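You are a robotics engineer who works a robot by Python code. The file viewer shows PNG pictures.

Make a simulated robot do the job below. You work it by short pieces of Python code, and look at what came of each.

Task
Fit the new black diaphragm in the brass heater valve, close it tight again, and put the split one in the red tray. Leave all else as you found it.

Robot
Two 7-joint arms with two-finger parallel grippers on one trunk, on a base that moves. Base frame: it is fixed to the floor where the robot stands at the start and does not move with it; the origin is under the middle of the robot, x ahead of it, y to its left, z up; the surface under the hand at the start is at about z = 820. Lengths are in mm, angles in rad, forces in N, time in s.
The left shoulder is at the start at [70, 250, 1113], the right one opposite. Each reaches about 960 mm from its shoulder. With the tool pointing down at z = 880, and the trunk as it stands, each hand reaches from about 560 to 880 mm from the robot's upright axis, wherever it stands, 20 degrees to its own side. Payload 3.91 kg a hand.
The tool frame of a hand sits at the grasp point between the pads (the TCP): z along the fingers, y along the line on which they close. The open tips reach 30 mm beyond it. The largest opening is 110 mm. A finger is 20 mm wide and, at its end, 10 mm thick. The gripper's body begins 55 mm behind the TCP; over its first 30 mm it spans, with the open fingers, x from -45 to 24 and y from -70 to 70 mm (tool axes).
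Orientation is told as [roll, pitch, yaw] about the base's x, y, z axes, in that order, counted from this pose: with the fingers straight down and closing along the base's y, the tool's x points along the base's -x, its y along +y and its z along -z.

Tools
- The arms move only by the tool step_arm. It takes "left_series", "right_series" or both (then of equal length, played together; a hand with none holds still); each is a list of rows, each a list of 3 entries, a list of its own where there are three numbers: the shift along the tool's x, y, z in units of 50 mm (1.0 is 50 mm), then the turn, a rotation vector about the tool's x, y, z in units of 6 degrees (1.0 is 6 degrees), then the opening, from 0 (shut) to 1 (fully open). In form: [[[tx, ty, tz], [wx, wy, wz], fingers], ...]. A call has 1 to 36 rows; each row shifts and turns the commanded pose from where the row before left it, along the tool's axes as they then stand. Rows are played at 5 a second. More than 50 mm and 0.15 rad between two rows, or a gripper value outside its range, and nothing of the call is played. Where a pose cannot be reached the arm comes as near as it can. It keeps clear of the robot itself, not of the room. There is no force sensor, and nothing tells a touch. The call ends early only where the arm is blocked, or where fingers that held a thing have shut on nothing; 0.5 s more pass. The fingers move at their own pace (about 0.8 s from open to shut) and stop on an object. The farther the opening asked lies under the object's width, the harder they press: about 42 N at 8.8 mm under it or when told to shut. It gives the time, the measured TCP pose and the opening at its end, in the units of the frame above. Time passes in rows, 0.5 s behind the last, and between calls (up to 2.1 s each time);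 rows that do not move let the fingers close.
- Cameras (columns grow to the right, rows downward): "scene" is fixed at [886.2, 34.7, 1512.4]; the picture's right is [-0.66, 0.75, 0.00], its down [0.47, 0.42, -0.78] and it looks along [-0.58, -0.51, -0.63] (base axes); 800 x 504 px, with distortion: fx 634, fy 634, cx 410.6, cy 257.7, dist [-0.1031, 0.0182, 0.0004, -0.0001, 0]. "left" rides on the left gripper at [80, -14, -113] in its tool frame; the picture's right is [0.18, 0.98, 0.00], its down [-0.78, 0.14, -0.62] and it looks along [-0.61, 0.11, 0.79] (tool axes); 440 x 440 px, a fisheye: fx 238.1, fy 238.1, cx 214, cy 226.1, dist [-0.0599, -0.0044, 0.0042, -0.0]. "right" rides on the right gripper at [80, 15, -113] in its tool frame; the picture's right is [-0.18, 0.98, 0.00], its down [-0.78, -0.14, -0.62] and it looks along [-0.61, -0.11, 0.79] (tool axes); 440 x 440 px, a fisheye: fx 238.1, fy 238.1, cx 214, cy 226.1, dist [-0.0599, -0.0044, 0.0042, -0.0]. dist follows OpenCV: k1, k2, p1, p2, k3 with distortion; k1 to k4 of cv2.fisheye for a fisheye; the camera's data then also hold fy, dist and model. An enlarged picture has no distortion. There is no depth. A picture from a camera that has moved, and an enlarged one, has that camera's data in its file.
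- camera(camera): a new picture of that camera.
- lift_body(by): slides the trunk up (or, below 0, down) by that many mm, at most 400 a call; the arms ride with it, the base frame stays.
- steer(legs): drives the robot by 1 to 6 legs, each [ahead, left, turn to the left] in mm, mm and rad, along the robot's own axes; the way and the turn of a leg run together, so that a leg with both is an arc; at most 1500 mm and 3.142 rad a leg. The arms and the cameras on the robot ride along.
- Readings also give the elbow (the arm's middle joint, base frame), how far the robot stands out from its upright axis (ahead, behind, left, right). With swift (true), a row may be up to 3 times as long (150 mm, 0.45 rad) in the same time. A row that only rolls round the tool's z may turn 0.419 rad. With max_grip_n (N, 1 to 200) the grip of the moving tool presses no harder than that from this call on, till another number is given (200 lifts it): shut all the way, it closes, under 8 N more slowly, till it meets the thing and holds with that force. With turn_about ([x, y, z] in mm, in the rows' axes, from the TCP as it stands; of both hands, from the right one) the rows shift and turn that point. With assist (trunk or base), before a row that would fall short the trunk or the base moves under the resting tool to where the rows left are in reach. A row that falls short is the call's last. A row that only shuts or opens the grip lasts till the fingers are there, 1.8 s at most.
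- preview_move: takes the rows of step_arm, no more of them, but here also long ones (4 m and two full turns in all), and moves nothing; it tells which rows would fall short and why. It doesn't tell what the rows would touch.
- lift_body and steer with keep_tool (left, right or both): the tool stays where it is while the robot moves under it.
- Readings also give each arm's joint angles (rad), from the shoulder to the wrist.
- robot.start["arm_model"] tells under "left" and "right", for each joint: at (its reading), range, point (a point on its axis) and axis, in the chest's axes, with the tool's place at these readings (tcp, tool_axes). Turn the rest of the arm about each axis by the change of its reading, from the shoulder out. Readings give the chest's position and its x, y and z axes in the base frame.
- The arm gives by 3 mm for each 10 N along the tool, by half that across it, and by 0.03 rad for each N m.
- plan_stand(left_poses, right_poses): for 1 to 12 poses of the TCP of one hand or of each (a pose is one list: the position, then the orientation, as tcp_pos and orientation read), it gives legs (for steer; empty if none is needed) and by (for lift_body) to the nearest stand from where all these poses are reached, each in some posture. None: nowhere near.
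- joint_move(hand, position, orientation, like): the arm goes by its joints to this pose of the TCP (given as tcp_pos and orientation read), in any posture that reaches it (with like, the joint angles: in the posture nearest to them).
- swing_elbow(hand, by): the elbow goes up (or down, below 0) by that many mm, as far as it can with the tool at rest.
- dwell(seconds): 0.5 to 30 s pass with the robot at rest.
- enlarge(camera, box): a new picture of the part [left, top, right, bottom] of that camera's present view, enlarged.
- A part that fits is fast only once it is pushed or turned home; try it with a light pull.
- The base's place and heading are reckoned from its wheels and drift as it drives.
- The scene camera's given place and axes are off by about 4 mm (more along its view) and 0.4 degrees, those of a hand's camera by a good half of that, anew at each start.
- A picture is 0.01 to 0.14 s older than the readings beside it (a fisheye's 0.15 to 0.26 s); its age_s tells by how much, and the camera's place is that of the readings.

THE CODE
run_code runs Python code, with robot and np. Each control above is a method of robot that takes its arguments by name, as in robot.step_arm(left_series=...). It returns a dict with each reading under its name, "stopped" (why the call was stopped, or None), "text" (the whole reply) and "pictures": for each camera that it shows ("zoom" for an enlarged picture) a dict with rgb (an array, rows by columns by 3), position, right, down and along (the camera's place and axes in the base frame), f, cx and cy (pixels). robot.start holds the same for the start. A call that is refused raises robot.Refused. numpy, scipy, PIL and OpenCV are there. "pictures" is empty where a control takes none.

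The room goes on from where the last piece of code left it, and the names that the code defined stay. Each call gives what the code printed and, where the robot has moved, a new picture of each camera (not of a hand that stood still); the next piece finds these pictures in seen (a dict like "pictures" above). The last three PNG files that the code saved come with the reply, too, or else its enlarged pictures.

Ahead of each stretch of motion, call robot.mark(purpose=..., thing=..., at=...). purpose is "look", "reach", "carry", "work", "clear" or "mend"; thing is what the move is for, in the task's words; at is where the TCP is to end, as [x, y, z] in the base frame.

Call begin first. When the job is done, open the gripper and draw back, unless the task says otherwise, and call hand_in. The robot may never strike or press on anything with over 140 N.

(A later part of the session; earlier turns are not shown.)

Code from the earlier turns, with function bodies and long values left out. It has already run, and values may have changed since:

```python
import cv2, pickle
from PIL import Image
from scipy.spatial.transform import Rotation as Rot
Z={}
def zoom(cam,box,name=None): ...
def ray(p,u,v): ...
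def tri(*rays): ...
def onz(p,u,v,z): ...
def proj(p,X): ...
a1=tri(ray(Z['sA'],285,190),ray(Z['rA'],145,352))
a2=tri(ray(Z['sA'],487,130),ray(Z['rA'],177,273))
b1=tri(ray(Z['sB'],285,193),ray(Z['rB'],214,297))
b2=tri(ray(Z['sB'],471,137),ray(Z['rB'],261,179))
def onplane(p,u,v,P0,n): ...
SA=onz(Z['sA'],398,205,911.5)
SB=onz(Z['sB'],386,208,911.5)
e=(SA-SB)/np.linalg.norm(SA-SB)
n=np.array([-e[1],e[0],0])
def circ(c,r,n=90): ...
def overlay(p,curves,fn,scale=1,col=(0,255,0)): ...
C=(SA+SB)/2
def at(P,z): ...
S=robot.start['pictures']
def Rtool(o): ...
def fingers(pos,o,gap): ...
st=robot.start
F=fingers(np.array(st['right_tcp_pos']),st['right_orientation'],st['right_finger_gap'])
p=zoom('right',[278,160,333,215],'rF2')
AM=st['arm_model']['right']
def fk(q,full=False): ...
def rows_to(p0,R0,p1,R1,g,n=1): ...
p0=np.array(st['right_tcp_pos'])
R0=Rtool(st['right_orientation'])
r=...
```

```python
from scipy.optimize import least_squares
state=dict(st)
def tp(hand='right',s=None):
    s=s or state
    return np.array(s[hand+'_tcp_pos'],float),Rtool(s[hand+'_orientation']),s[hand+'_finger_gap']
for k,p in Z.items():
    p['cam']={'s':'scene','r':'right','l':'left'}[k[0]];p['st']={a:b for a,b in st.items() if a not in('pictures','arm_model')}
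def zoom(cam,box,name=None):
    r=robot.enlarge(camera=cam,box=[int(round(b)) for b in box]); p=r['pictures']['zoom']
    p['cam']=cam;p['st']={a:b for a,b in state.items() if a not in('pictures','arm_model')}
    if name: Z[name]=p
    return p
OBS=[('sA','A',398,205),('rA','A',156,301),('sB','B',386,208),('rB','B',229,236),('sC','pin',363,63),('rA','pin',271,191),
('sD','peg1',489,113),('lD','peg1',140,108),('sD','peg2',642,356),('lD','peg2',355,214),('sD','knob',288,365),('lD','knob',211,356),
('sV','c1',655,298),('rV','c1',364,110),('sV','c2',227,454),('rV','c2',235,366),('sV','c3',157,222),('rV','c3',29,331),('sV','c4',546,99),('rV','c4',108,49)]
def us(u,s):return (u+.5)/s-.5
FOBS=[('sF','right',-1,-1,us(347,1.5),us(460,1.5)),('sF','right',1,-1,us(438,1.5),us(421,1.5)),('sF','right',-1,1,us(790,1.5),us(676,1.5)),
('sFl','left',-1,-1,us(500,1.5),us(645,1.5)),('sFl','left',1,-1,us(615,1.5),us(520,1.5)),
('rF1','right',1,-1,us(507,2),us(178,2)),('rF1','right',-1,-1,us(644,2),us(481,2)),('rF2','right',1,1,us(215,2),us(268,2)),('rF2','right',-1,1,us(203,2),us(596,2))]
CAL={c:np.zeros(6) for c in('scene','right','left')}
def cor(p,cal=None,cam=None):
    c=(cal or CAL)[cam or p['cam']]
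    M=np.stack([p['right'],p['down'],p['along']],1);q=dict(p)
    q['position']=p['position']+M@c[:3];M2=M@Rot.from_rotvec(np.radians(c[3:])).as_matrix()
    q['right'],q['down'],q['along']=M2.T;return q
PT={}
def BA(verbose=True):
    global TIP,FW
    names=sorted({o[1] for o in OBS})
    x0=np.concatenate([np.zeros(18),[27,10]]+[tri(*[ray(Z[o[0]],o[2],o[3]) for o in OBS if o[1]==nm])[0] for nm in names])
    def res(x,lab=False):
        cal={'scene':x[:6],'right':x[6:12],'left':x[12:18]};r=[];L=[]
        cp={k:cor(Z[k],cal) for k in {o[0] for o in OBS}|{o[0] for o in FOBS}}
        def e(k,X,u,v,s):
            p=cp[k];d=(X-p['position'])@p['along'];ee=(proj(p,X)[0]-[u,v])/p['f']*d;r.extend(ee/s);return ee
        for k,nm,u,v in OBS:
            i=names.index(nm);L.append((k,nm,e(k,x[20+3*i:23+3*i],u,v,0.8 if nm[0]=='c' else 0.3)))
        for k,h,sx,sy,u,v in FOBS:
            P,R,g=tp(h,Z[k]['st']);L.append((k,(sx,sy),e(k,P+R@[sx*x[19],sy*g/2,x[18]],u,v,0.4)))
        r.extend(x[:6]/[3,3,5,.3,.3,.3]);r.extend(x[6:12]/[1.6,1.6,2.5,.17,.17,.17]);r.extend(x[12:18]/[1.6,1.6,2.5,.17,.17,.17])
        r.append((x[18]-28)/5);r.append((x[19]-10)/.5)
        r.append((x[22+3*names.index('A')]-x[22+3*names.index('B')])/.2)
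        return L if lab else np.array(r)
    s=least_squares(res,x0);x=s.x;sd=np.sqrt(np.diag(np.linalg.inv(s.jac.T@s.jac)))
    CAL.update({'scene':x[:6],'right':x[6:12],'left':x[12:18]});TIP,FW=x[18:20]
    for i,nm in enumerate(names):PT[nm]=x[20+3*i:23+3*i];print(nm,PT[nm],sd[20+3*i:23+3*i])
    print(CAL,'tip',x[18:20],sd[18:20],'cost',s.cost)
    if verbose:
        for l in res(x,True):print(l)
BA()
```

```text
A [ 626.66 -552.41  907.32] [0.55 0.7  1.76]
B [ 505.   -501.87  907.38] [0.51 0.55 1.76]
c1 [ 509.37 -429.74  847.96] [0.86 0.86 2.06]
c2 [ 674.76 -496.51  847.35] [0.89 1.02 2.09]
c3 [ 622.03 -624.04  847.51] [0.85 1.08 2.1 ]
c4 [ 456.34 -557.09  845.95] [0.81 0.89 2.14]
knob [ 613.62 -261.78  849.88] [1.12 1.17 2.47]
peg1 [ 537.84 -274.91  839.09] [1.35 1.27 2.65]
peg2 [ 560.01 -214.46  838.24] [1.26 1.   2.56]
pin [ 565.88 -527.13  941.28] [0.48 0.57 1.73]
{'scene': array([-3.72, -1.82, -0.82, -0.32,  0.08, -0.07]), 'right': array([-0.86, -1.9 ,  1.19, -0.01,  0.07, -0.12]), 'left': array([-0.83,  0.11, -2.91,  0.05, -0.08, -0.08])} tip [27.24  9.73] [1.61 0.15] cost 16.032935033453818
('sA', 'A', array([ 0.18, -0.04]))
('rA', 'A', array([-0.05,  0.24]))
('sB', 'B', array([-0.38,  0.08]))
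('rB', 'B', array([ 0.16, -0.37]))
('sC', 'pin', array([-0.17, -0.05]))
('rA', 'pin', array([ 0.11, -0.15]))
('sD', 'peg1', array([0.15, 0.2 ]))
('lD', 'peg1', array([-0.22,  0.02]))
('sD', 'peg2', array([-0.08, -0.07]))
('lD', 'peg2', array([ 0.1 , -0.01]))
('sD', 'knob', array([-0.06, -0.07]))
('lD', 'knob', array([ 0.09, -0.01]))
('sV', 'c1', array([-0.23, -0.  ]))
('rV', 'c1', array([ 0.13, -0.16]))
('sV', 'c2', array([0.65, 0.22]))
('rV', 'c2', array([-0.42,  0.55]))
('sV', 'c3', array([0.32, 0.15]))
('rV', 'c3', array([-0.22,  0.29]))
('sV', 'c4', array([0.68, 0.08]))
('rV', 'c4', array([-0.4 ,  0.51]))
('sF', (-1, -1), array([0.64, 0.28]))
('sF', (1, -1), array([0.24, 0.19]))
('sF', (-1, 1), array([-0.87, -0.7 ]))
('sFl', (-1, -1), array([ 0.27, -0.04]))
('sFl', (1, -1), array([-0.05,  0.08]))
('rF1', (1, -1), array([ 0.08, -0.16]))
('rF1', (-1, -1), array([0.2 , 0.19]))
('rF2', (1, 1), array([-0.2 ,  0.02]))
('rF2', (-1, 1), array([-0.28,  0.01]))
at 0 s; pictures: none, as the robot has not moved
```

```python
cmd={'p':np.array(st['right_tcp_pos'],float),'R':Rtool(st['right_orientation']),'yaw':0.0,'g':110.}
LOG=[]
def Ry(yaw):return Rtool([0,0,np.radians(yaw)])
def mkrows(poses):
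    p,R=cmd['p'],cmd['R'];rows=[]
    for ps in poses:
        P,yaw,g=ps[:3]
        P=np.array(P,float);R1=Ry(yaw)
        if len(ps)>3:R1=Rot.from_rotvec(ps[3]).as_matrix()@R1
        rows.append([[float(a) for a in R.T@(P-p)/50],[float(a) for a in Rot.from_matrix(R.T@R1).as_rotvec()/np.radians(6)],float(np.clip(g/110,0,1))]);p,R=P,R1
    return rows,p,R
def show(r):
    P=np.array(r['right_tcp_pos']);o=np.degrees(r['right_orientation'])
    print('t',r['time'],'stop',r['stopped'],'tcp',P,'err',P-cmd['p'],'rpy',o,'yawerr',round((o[2]-cmd['yaw']+180)%360-180,2),'gap',r['right_finger_gap'],'q',r['right_joint angles'])
def play(poses,**kw):
    for i in range(0,len(poses),36):
        ch=poses[i:i+36];rows,p,R=mkrows(ch)
        r=robot.step_arm(right_series=rows,**kw)
        cmd.update(p=p,R=R,yaw=ch[-1][1],g=ch[-1][2]);state.update({a:b for a,b in r.items() if a!='pictures'});show(r)
        LOG.append((dict(cmd),{a:b for a,b in r.items() if a!='pictures'}))
        if r['stopped']: print(r['text']);raise RuntimeError('stopped')
    return r
def seg(a,b,n=None,v=40,w=8,ease=True):
    # a,b = (pos,yaw,gap); eased straight piece
    pa,pb=np.array(a[0],float),np.array(b[0],float)
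    if n is None:n=max(1,int(np.ceil(max(np.linalg.norm(pb-pa)/v,abs(b[1]-a[1])/w)*(1.3 if ease else 1))))
    out=[]
    for i in range(1,n+1):
        s=i/n
        if ease:s=0.5*s+0.5*(3*s*s-2*s**3)
        out.append((pa+(pb-pa)*s,a[1]+(b[1]-a[1])*s,b[2]))
    return out
def here():return (cmd['p'].copy(),cmd['yaw'],cmd['g'])
def to(P=None,yaw=None,g=None,**k):
    h=here();return seg(h,(h[0] if P is None else P,h[1] if yaw is None else yaw,h[2] if g is None else g),**k)
def mark(purpose,thing,P):robot.mark(purpose=purpose,thing=thing,at=[float(round(a,1)) for a in P])
def zat(cam,X,half,name=None):
    r=robot.camera(camera=cam);p=r['pictures'][cam];u,v=proj(cor(p,cam=cam),X)[0]
    h,w=p['rgb'].shape[:2];hx=half*(1.5 if cam=='scene' else 1)
    return zoom(cam,[max(0,u-hx),max(0,v-half),min(w,u+hx),min(h,v+half)],name)
T=at(PT['B'],985)
mark('reach','near wing nut of the brass heater valve',at(PT['B'],925))
r=play(to(T,-22,30));print(r['text'])
```

```text
t 2.6 stop None tcp [ 502.  -500.2  988.5] err [-3.    1.67  3.5 ] rpy [ -0.29   0.   -21.66] yawerr 0.34 gap 30.5 q [-0.374, 2.082, 0.187, 1.833, 1.984, -1.248, 0.717]
time: 2.6
left_tcp_pos: [494.2, -80.2, 1046.2]
left_orientation: [0.002, 0.002, 0.001]
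left_finger_gap: 109.9
left_joint angles: [1.67, 0.131, -1.356, 1.667, -1.449, 1.787, -1.581]
left_elbow: [466.2, 285.6, 1156.4]
right_tcp_pos: [502.0, -500.2, 988.5]
right_orientation: [-0.005, 0.0, -0.378]
right_finger_gap: 30.5
right_joint angles: [-0.374, 2.082, 0.187, 1.833, 1.984, -1.248, 0.717]
right_elbow: [160.9, -595.9, 1290.9]
right joints allow a turn about the tool's z of: [2.618, -3.665]
trunk travel left (down, up): [-548.0, 392.0]
robot x, y, heading: [0.3, -1.8, 0.003]
stands out: [555.0, 290.0, 343.0, 681.0]
chest position: [2.4, -1.8, 1112.5]
chest axes: [[1.0, 0.0001, -0.0035], [-0.0001, 1.0, 0.0019], [0.0035, -0.0019, 1.0]]
at 3 s; pictures: scene, right
```

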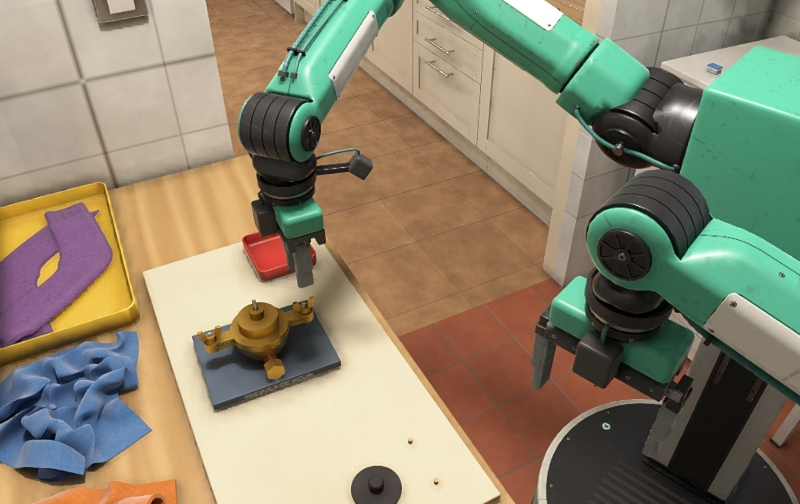

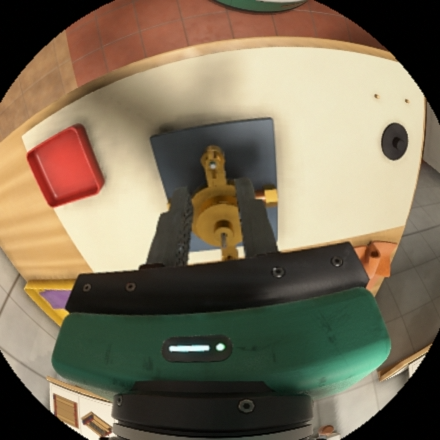

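```python
r=robot.camera(camera='right');print(r['text'],r.keys())
def campose(p):return np.array(p['position']),np.stack([p['right'],p['down'],p['along']],1)
P0,R0,_=tp('right',st);c0,M0=campose(S['right'])
CT=R0.T@(c0-P0);MT=R0.T@M0;print(CT,MT)
def tcp_from(p):
    c,M=campose(p);R=Rot.from_matrix(M@MT.T).as_matrix();return c-R@CT,Rot.from_matrix(R@np.diag([-1.,1,-1])).as_euler('xyz')
P,o=tcp_from(r['pictures']['right']);print(P,np.degrees(o))
P,o=tcp_from(seen['right']);print(P,np.degrees(o))
print([a for a in dir(robot) if not a.startswith('_')])
```

```text
taken dict_keys(['stopped', 'text', 'taken', 'pictures'])
[  79.93   15.68 -114.66] [[-0.18 -0.78 -0.6 ]
 [ 0.98 -0.14 -0.11]
 [ 0.   -0.62  0.79]]
[ 503.73 -499.95  988.03] [ -0.18   0.05 -21.72]
[ 503.73 -499.95  988.03] [ -0.18   0.05 -21.72]
['Refused', 'start']
at 3 s; pictures: none, as the robot has not moved
```

```python
CT=np.array([80,15,-113.])
def now():
    p=robot.camera(camera='right')['pictures']['right'];P,o=tcp_from(p)
    state['right_tcp_pos']=P;state['right_orientation']=o
    print('now',P,'err',P-cmd['p'],'rpy',np.degrees(o),'gap',state['right_finger_gap']);return P,o
Ps,os_=tcp_from(S['right'])
for k,p in Z.items():p['st']['right_tcp_pos']=Ps
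P,o=now()
def save(p,fn,s=2):Image.fromarray(cv2.resize(np.ascontiguousarray(p['rgb']),None,fx=s,fy=s,interpolation=cv2.INTER_CUBIC)).save(fn)
save(zoom('right',[170,140,260,240],'r2'),'o1.png',2.5)
save(zoom('scene',[270,265,340,320],'s2'),'o2.png',1.5)
save(zoom('right',[360,85,425,165],'r2D'),'o3.png',2.5)
```

```text
now [ 504.05 -499.34  989.68] err [-0.95  2.52  4.68] rpy [ -0.18   0.05 -21.72] gap 30.5
at 3 s; pictures: o1.png, o2.png, o3.png
```

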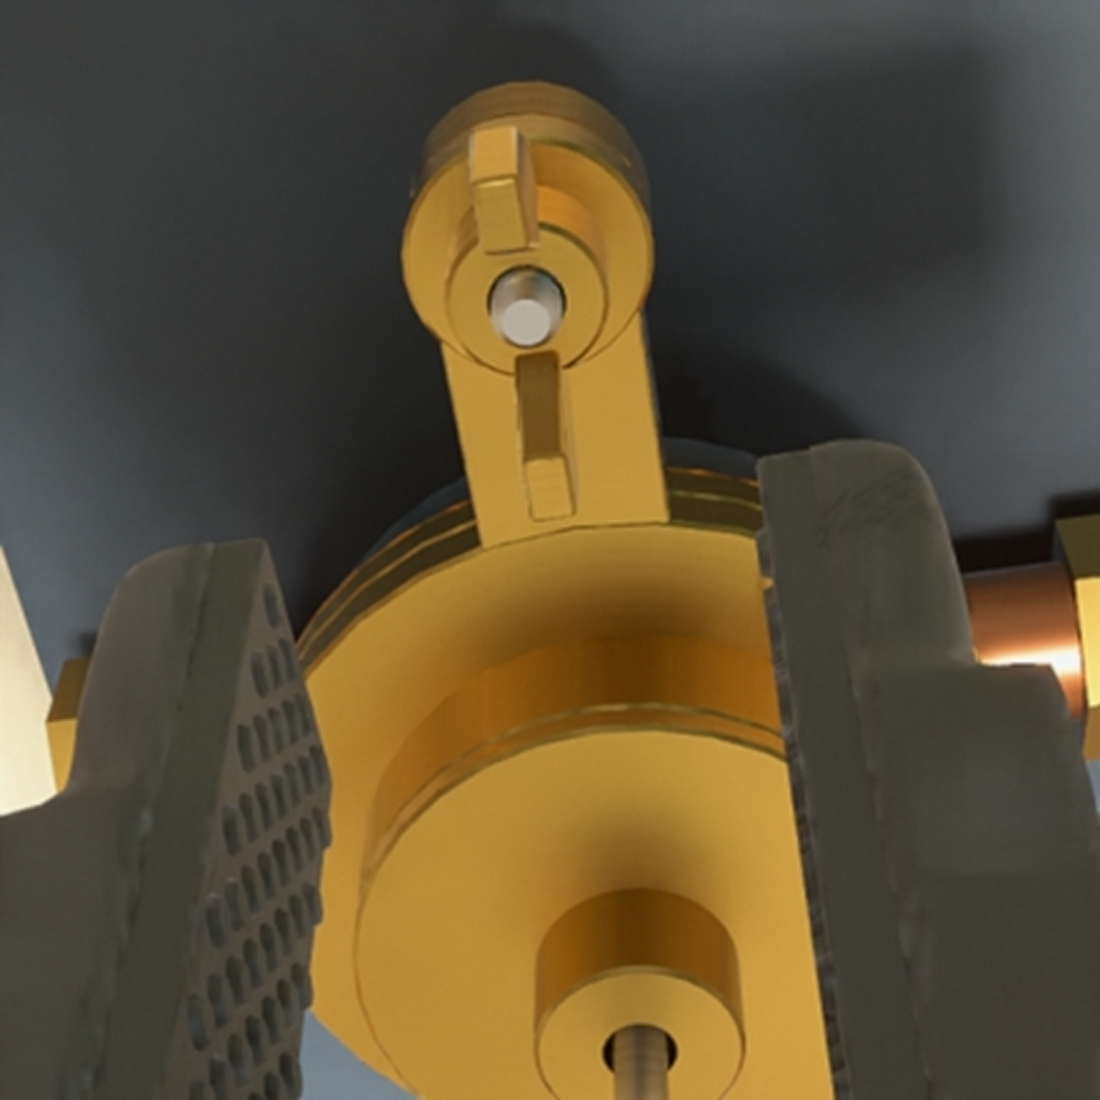

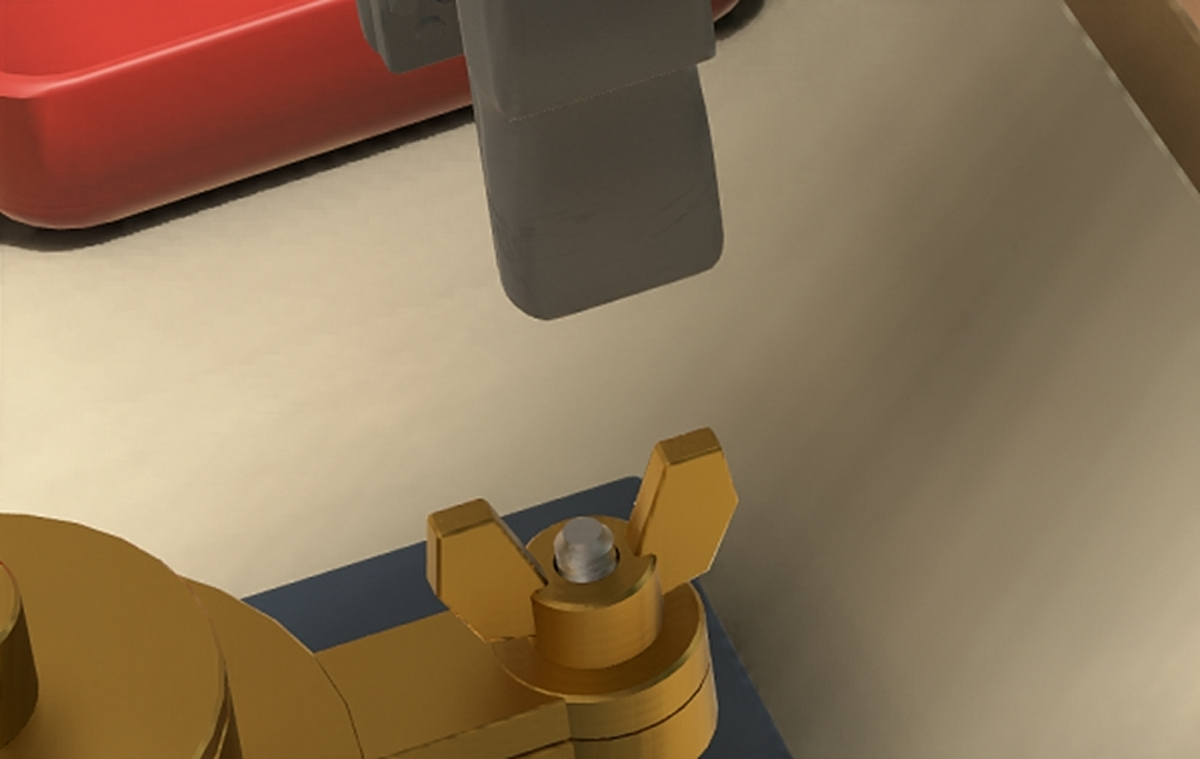

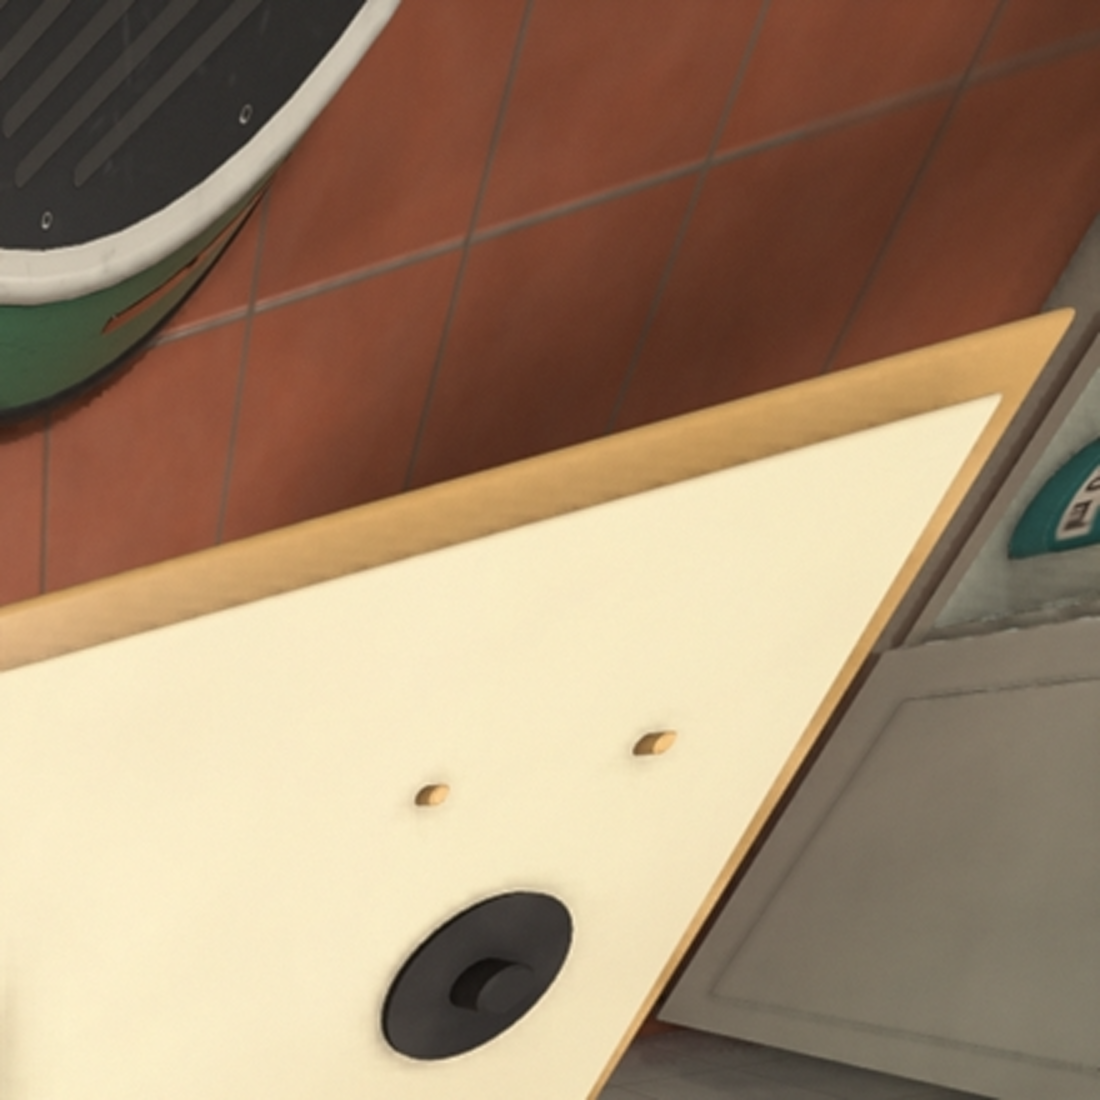

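```python
def ob(k,nm,u,v,s):OBS.append((k,nm,us(u,s),us(v,s)))
def fob(k,sx,sy,u,v,s):FOBS.append((k,'right',sx,sy,us(u,s),us(v,s)))
ob('r2','B',526,321,2.5);ob('r2','boss',640,1051,2.5);ob('sC','boss',375,120,1);ob('rA','boss',258,148,1)
fob('r2',1,-1,263,536,2.5);fob('r2',-1,-1,333,790,2.5);fob('r2',1,1,755,459,2.5)
ob('s2','B',583,530,1.5);fob('s2',-1,-1,395,75,1.5)
ob('r2D','peg1',440,795,2.5);ob('r2D','peg2',667,741,2.5);ob('r2D','knob',506,990,2.5)
PE={}
def BA(verbose=True,sp=0.6,sr=0.08):
    global TIP,FW
    names=sorted({o[1] for o in OBS});keys={o[0] for o in OBS}|{o[0] for o in FOBS}
    times=sorted({Z[k]['st']['time'] for k in keys});N=20+3*len(names)
    x0=np.concatenate([np.zeros(18),[27,10]]+[tri(*[ray(Z[o[0]],o[2],o[3]) for o in OBS if o[1]==nm])[0] for nm in names]+[np.zeros(7*len(times))])
    def res(x,lab=False):
        cal={'scene':x[:6],'right':x[6:12],'left':x[12:18]};r=[];L=[]
        pe={t:x[N+7*i:N+7*i+7] for i,t in enumerate(times)};dR={t:Rot.from_rotvec(np.radians(v[3:6])).as_matrix() for t,v in pe.items()}
        cp={k:cor(Z[k],cal) for k in keys}
        for k,p in cp.items():
            if p['cam']=='right':
                t=p['st']['time'];P=tp('right',p['st'])[0]
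                p['position']=P+pe[t][:3]+dR[t]@(p['position']-P)
                for a in('right','down','along'):p[a]=dR[t]@p[a]
        def e(k,X,u,v,s):
            p=cp[k];d=(X-p['position'])@p['along'];ee=(proj(p,X)[0]-[u,v])/p['f']*d;r.extend(ee/s);return ee
        for k,nm,u,v in OBS:
            i=names.index(nm);L.append((k,nm,e(k,x[20+3*i:23+3*i],u,v,0.8 if nm[0]=='c' else 0.25)))
        for k,h,sx,sy,u,v in FOBS:
            P,R,g=tp(h,Z[k]['st']);t=Z[k]['st']['time']
            if h=='right':P=P+pe[t][:3];R=dR[t]@R;g=g+pe[t][6]
            L.append((k,(sx,sy),e(k,P+R@[sx*x[19],sy*g/2,x[18]],u,v,0.25 if h=='right' else 1.)))
        r.extend(x[:6]/[3,3,5,.3,.3,.3]);r.extend(x[6:12]/[1.6,1.6,2.5,.17,.17,.17]);r.extend(x[12:18]/[1.6,1.6,2.5,.17,.17,.17])
        r.append((x[18]-28)/5);r.append((x[19]-10)/.5)
        r.append((x[22+3*names.index('A')]-x[22+3*names.index('B')])/.2)
        r.append((x[22+3*names.index('peg1')]-x[22+3*names.index('peg2')])/.2)
        for v in pe.values():r.extend(v/[sp,sp,sp,sr,sr,sr,.4])
        return L if lab else np.array(r)
    s=least_squares(res,x0);x=s.x;sd=np.sqrt(np.diag(np.linalg.inv(s.jac.T@s.jac)))
    CAL.update({'scene':x[:6],'right':x[6:12],'left':x[12:18]});TIP,FW=x[18:20]
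    for i,nm in enumerate(names):PT[nm]=x[20+3*i:23+3*i];print(nm,PT[nm],sd[20+3*i:23+3*i])
    for i,t in enumerate(times):PE[t]=x[N+7*i:N+7*i+7];print('pose',t,PE[t])
    print(CAL,'tip',x[18:20],sd[18:20],'cost',s.cost)
    if verbose:
        for l in res(x,True):
            if np.linalg.norm(l[2])>0.35:print(l)
BA()
```

```text
A [ 626.42 -551.88  906.8 ] [0.6  0.65 1.57]
B [ 504.87 -501.23  906.85] [0.48 0.5  1.57]
boss [ 565.77 -526.34  924.08] [0.52 0.53 1.56]
c1 [ 509.26 -429.44  847.23] [0.83 0.82 1.87]
c2 [ 674.43 -496.24  846.9 ] [0.92 0.95 1.88]
c3 [ 621.76 -623.62  847.13] [0.89 1.04 1.94]
c4 [ 456.23 -556.67  845.18] [0.8  0.89 1.97]
knob [ 614.28 -261.13  851.07] [0.68 0.6  1.62]
peg1 [ 538.7  -274.72  839.35] [0.63 0.58 1.64]
peg2 [ 560.88 -213.97  839.33] [0.66 0.63 1.65]
pin [ 565.74 -526.48  940.7 ] [0.52 0.55 1.55]
pose 0.0 [-0.    0.54 -0.39 -0.06 -0.    0.04  0.9 ]
pose 2.6 [ 0.11  0.12 -0.18 -0.02 -0.01 -0.02  0.72]
{'scene': array([-3.65, -0.84,  1.21, -0.32,  0.08, -0.  ]), 'right': array([ 0.27, -2.33,  0.86, -0.04, -0.08, -0.12]), 'left': array([-0.51,  1.09, -3.36, -0.  , -0.07, -0.07])} tip [29.52  9.78] [1.47 0.09] cost 22.095088889085044
('sV', 'c2', array([0.68, 0.23]))
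('rV', 'c2', array([-0.44,  0.58]))
('sV', 'c4', array([0.77, 0.09]))
('rV', 'c4', array([-0.45,  0.58]))
('sF', (-1, -1), array([0.32, 0.22]))
('sF', (-1, 1), array([-0.28, -0.4 ]))
('sFl', (-1, -1), array([0.44, 0.71]))
('sFl', (1, -1), array([0.17, 0.74]))
at 3 s; pictures: none, as the robot has not moved
```

```python
import inspect
P,o=now()
def rebase():
    P,o=now();cmd['p']=P;cmd['R']=Rtool(o);y=np.degrees(o[2]);cmd['yaw']=cmd['yaw']+((y-cmd['yaw']+180)%360-180)
rebase()
r=play(to(at(PT['B'],928),-22,30,v=20))
P,o=now()
p=zat('right',PT['B'],45,'r3');q=cor(p);F=fingers(P+[0,0,.5],o,state['right_finger_gap']+.7)
overlay(q,F+[circ(PT['B'],2)],'o1.png',2.5)
p=zat('scene',PT['B'],25,'s3');overlay(cor(p),F+[circ(PT['B'],2)],'o2.png',1.5)
```

```text
now [ 504.05 -499.34  989.68] err [-0.95  2.52  4.68] rpy [ -0.18   0.05 -21.72] gap 30.5
now [ 504.05 -499.34  989.68] err [-0.95  2.52  4.68] rpy [ -0.18   0.05 -21.72] gap 30.5
t 4.1 stop None tcp [ 505.5 -503.7  927.3] err [ 0.63 -2.47 -0.7 ] rpy [  0.11  -0.11 -22.12] yawerr -0.12 gap 30.5 q [-0.487, 2.07, 0.164, 1.841, 1.929, -1.112, 0.74]
now [ 503.22 -503.2   926.25] err [-1.65 -1.97 -1.75] rpy [  0.32  -0.02 -22.16] gap 30.5
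at 4 s; pictures: scene, right, o1.png, o2.png
```

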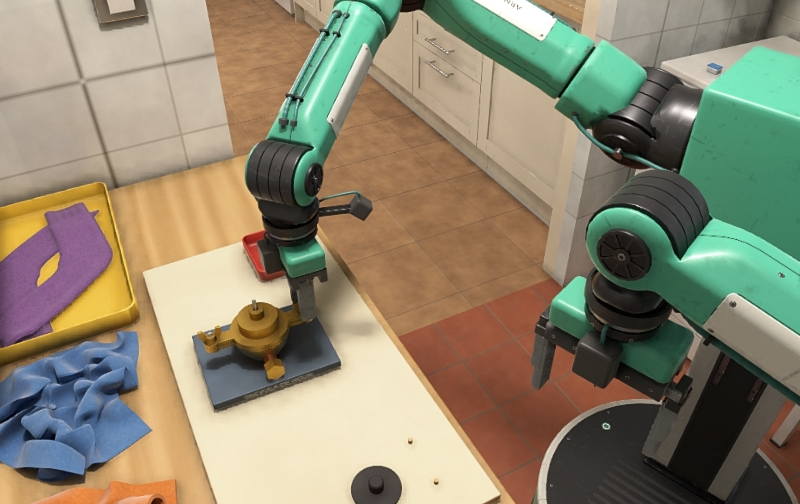

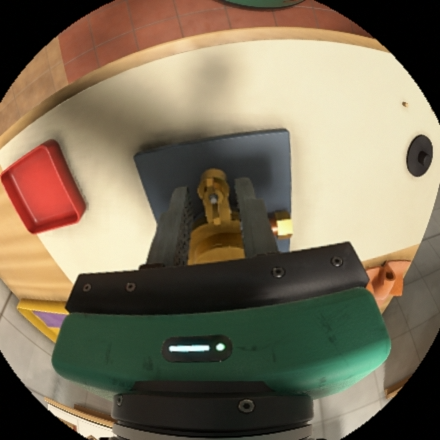

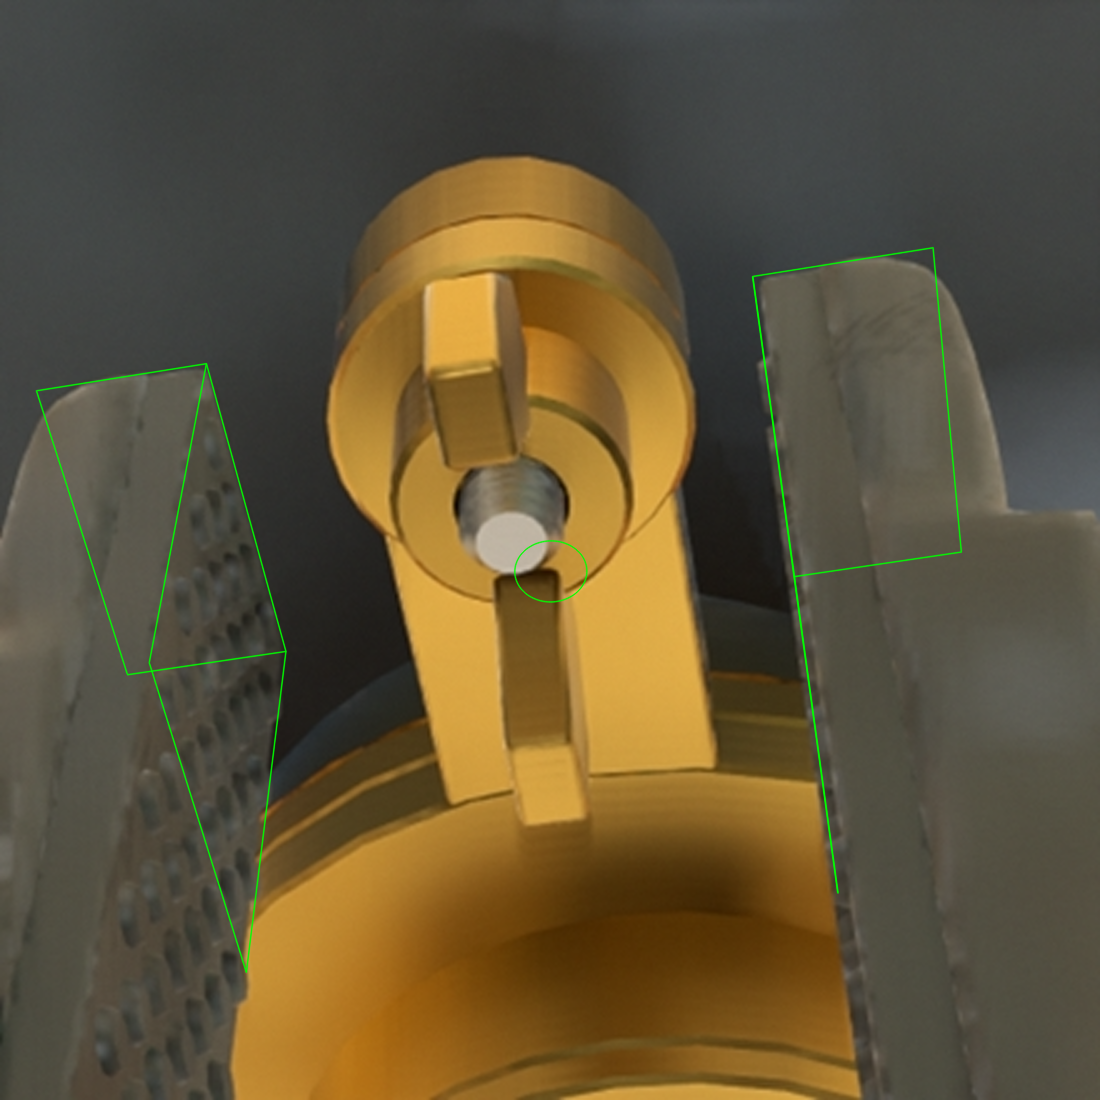

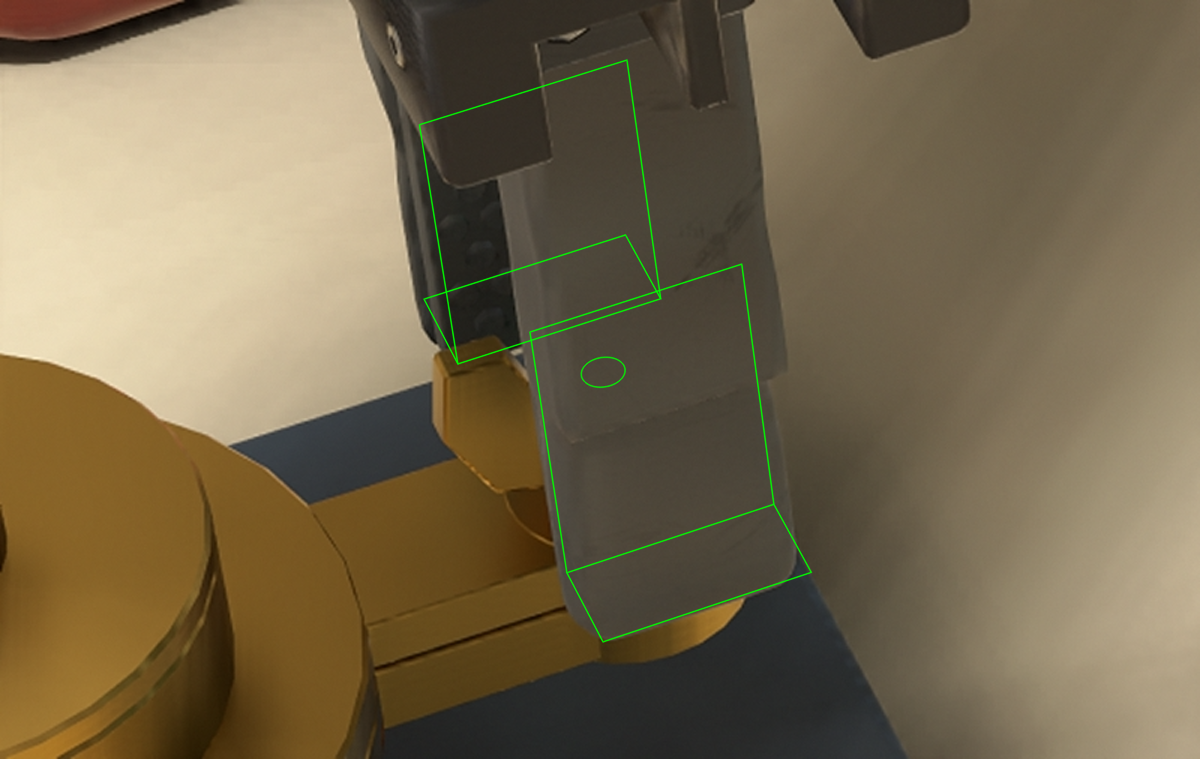

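```python
ob('r3','B',511,542,2.5);fob('r3',1,-1,206,365,2.5);fob('r3',-1,-1,286,652,2.5);fob('r3',1,1,755,277,2.5)
def chest(s):
    return np.array(s['chest position']),np.array(s['chest axes']).T
def fkw(s):
    P,T=fk(s['right_joint angles']);c,Rc=chest(s);return c+Rc@P,np.degrees(Rot.from_matrix(Rc@T@np.diag([-1.,1,-1])).as_euler('xyz'))
print(fkw(st),st['right_tcp_pos'],Ps)
for c,s in LOG:print(fkw(s),s['right_tcp_pos'],c['p'])
ims=[]
for nm in('c1','c4'):
    p=zat('right',PT[nm],25,'r3'+nm);ims.append(p['rgb'])
for nm in('peg1','knob'):
    p=zat('right',PT[nm],16,'r3'+nm);ims.append(p['rgb'])
Image.fromarray(np.vstack([np.hstack(ims[:2]),np.hstack(ims[2:])])).save('o1.png')
ims=[]
for nm in('c1','c4'):
    p=zat('scene',PT[nm],30,'s3'+nm);ims.append(p['rgb'])
Image.fromarray(np.vstack(ims)).save('o2.png')
s=Z['s2']['st'];overlay(cor(Z['s2']),fingers(s['right_tcp_pos']+[0,0,.3],s['right_orientation'],31.2)+[circ(PT['B'],2)],'o3.png',1.5)
```

```text
(array([ 398.92, -592.75, 1127.69]), array([ 0.02, -0.11,  0.  ])) [403.7, -595.3, 1124.3] [ 403.77 -594.63 1125.96]
(array([ 499.42, -497.86,  990.45]), array([ -0.35,  -0.12, -21.62])) [502.0, -500.2, 988.5] [ 505.   -501.87  985.  ]
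(array([ 502.64, -501.52,  929.39]), array([  0.16,  -0.42, -22.19])) [505.5, -503.7, 927.3] [ 504.87 -501.23  928.  ]
at 4 s; pictures: o1.png, o2.png, o3.png
```

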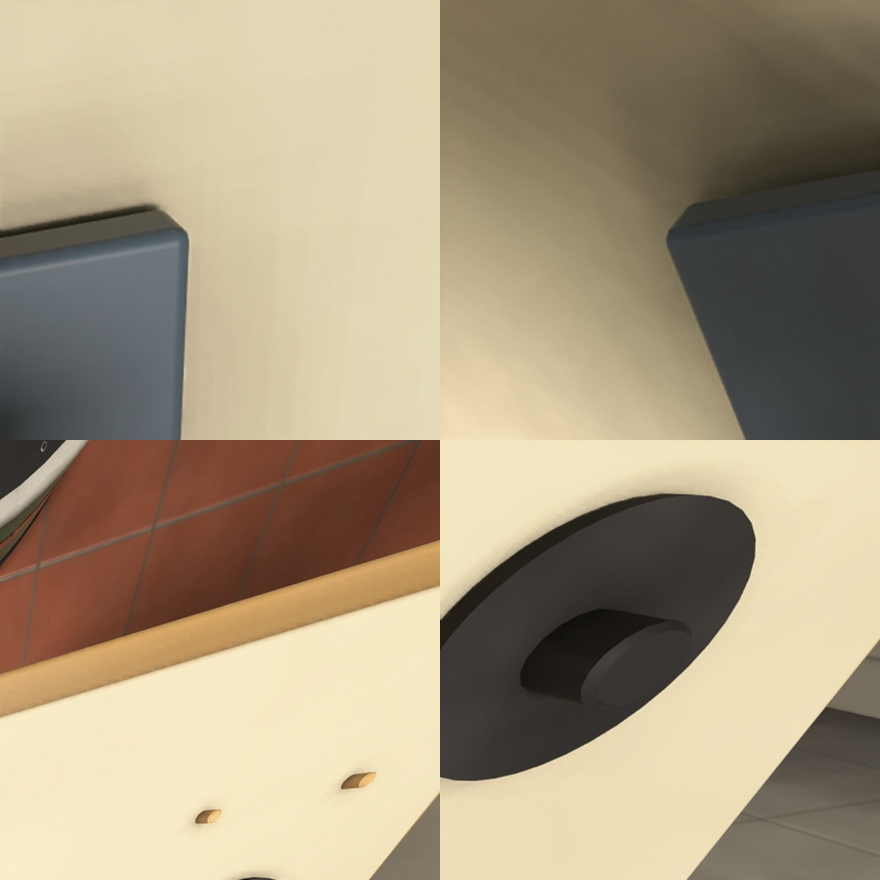

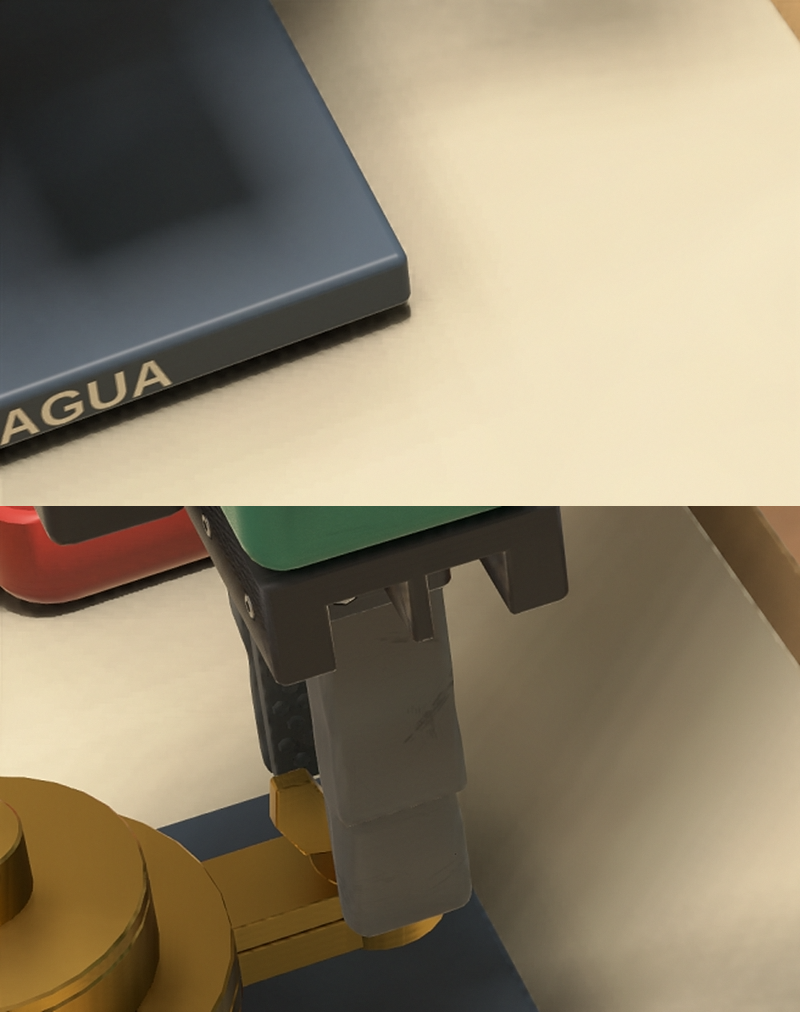

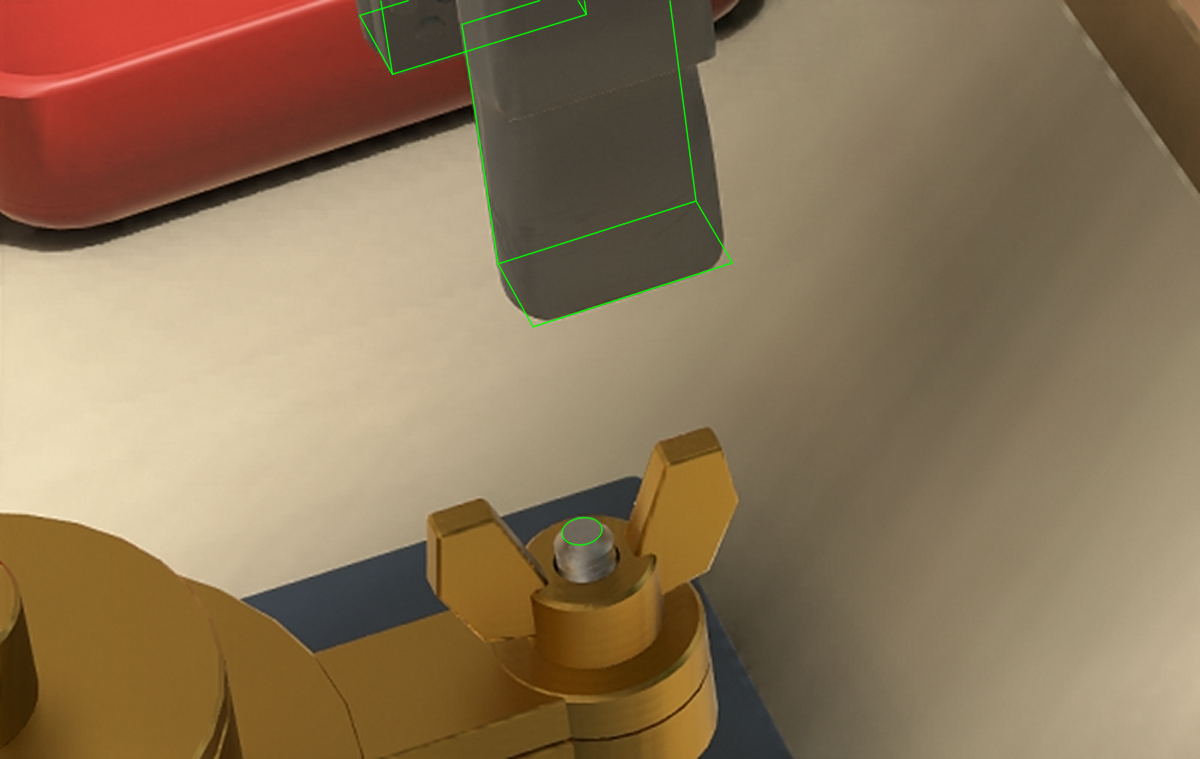

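```python
OBS[:]=[o for o in OBS if o[1] not in('c1','c2','c3','c4')]
ob('r3c1','k1',183,237,1);ob('s3c1','k1',399,254,1);ob('r3c4','k4',235,237,1);ob('s2','k4',630,484,1.5)
ob('r3peg1','peg1',214,376,1);ob('r3peg1','peg2',368,339,1);ob('r3knob','knob',202,227,1)
fob('s3',-1,1,563,571,1.5);fob('s2',-1,1,498,264,1.5)
def BA(verbose=True,sp=1.0,sr=0.15):
    global TIP,FW
    names=sorted({o[1] for o in OBS});keys={o[0] for o in OBS}|{o[0] for o in FOBS}
    times=sorted({Z[k]['st']['time'] for k in keys});N=20+3*len(names)
    x0=np.concatenate([np.zeros(18),[30,10]]+[tri(*[ray(Z[o[0]],o[2],o[3]) for o in OBS if o[1]==nm])[0] for nm in names]+[np.zeros(7*len(times))])
    def res(x,lab=False):
        cal={'scene':x[:6],'right':x[6:12],'left':x[12:18]};r=[];L=[]
        pe={t:x[N+7*i:N+7*i+7] for i,t in enumerate(times)};dR={t:Rot.from_rotvec(np.radians(v[3:6])).as_matrix() for t,v in pe.items()}
        cp={k:cor(Z[k],cal) for k in keys}
        for k,p in cp.items():
            if p['cam']=='right':
                t=p['st']['time'];P=tp('right',p['st'])[0]
                p['position']=P+pe[t][:3]+dR[t]@(p['position']-P)
                for a in('right','down','along'):p[a]=dR[t]@p[a]
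        def e(k,X,u,v,s):
            p=cp[k];d=(X-p['position'])@p['along'];ee=(proj(p,X)[0]-[u,v])/p['f']*d;r.extend(ee/s);return ee
        for k,nm,u,v in OBS:
            i=names.index(nm);L.append((k,nm,e(k,x[20+3*i:23+3*i],u,v,0.5 if nm in('k1','k4') else 0.2)))
        for k,h,sx,sy,u,v in FOBS:
            P,R,g=tp(h,Z[k]['st']);t=Z[k]['st']['time']
            if h=='right':P=P+pe[t][:3];R=dR[t]@R;g=g+pe[t][6]
            L.append((k,(sx,sy),e(k,P+R@[sx*x[19],sy*g/2,x[18]],u,v,0.2 if h=='right' else 1.5)))
        r.extend(x[:6]/[3,3,5,.3,.3,.3]);r.extend(x[6:12]/[1.6,1.6,2.5,.2,.2,.2]);r.extend(x[12:18]/[2,2,2.7,.22,.22,.22])
        r.append((x[18]-30)/.2);r.append((x[19]-10)/.5)
        r.append((x[22+3*names.index('A')]-x[22+3*names.index('B')])/.2)
        r.append((x[22+3*names.index('k1')]-x[22+3*names.index('k4')])/.4)
        r.append((x[22+3*names.index('peg1')]-x[22+3*names.index('peg2')])/.2)
        for v in pe.values():r.extend(v/[sp,sp,sp,sr,sr,sr,.4])
        return L if lab else np.array(r)
    s=least_squares(res,x0);x=s.x;sd=np.sqrt(np.diag(np.linalg.inv(s.jac.T@s.jac)))
    CAL.update({'scene':x[:6],'right':x[6:12],'left':x[12:18]});TIP,FW=x[18:20]
    for i,nm in enumerate(names):PT[nm]=x[20+3*i:23+3*i];print(nm,PT[nm],sd[20+3*i:23+3*i])
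    for i,t in enumerate(times):PE[t]=x[N+7*i:N+7*i+7];print('pose',t,PE[t])
    print(CAL,'tip',x[18:20],sd[18:20],'cost',s.cost)
    if verbose:
        for l in res(x,True):
            if np.linalg.norm(l[2])>0.3:print(l)
BA()
Pt=P+PE[4.1][:3];Rt=Rot.from_rotvec(np.radians(PE[4.1][3:6])).as_matrix()@Rtool(o)
print(Pt,np.degrees(Rot.from_matrix(Rt@np.diag([-1.,1,-1])).as_euler('xyz')),'stud in tool',Rt.T@(PT['B']-Pt))
```

```text
A [ 625.6  -552.28  905.56] [0.68 0.73 0.67]
B [ 504.2  -501.75  905.61] [0.57 0.58 0.64]
boss [ 565.05 -526.73  922.89] [0.61 0.62 0.66]
k1 [ 509.39 -430.04  845.69] [0.72 0.7  0.92]
k4 [ 457.27 -556.25  845.54] [0.73 0.9  0.96]
knob [ 613.43 -261.91  849.89] [0.75 0.7  0.88]
peg1 [ 537.84 -275.74  837.73] [0.69 0.67 0.87]
peg2 [ 560.1  -214.92  837.7 ] [0.74 0.74 0.9 ]
pin [ 564.99 -526.82  939.48] [0.61 0.63 0.65]
pose 0.0 [-0.2   0.93 -1.08 -0.21 -0.01  0.08  0.81]
pose 2.6 [-0.63 -0.27 -1.03 -0.1  -0.18  0.04  0.75]
pose 4.1 [ 1.03  0.88  1.32  0.04  0.2  -0.06  0.56]
{'scene': array([-2.94, -0.21,  3.87, -0.32,  0.03,  0.03]), 'right': array([ 0.46, -2.44,  1.46,  0.04, -0.14, -0.15]), 'left': array([-0.69,  0.34, -3.74,  0.1 , -0.06, -0.07])} tip [29.98  9.81] [0.2  0.07] cost 34.55608988537434
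('s3c1', 'k1', array([0.19, 0.26]))
('r3c4', 'k4', array([0.09, 0.36]))
('s2', 'k4', array([ 0.34, -0.23]))
('sF', (-1, 1), array([-0.21, -0.24]))
('sFl', (-1, -1), array([0.88, 0.9 ]))
('sFl', (1, -1), array([0.69, 0.86]))
[ 504.24 -502.31  927.57] [  0.28   0.18 -22.22] stud in tool [ 0.18  0.4  21.96]
at 4 s; pictures: none, as the robot has not moved
```

```python
cmd['p']=Pt.copy();cmd['R']=Rtool(np.radians([.15,.1,-22.2]));cmd['yaw']=-22.2
def toolcam(p):
    # the picture's camera in tool axes (calibrated), free of the pose noise
    q=dict(p);q['position']=CT.copy();q['right'],q['down'],q['along']=MT.T;return cor(q,cam='right')
def hz(box=(160,150,270,260),name=None):return toolcam(zoom('right',box,name))
B=PT['B'].copy();A=PT['A'].copy();ZS=905.6;ZG=ZS+19
mark('reach','near wing nut',at(B,ZG))
play([(at(B,ZG),-22,30),(at(B,ZG),-22,0)])
p1=hz()
mark('work','near wing nut (unscrew)',at(B,ZG))
play(to(yaw=23,n=5))
now();p2=hz()
Image.fromarray(np.hstack([p1['rgb'],p2['rgb']])).resize((1320,660),Image.BICUBIC).save('o1.png')
p=zoom('scene',[180,270,350,420]);overlay(cor(p),[[PT[k]] for k in('A','B','pin','k1')],'o2.png',1.5)
```

```text
t 4.7 stop None tcp [ 505.3 -501.6  922.7] err [ 1.1   0.15 -1.9 ] rpy [ -0.17  -0.4  -22.12] yawerr -0.12 gap 12.6 q [-0.496, 2.073, 0.162, 1.848, 1.918, -1.101, 0.75]
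t 6.1 stop None tcp [ 505.3 -501.5  922.8] err [ 1.1   0.25 -1.8 ] rpy [-0.11 -0.29 22.92] yawerr -0.08 gap 12.6 q [-0.525, 2.004, 0.25, 1.847, 1.859, -1.173, -0.014]
now [ 504.5  -501.6   923.51] err [ 0.3   0.15 -1.09] rpy [-0.02 -0.29 22.83] gap 12.6
at 6 s; pictures: scene, right, o1.png, o2.png
```

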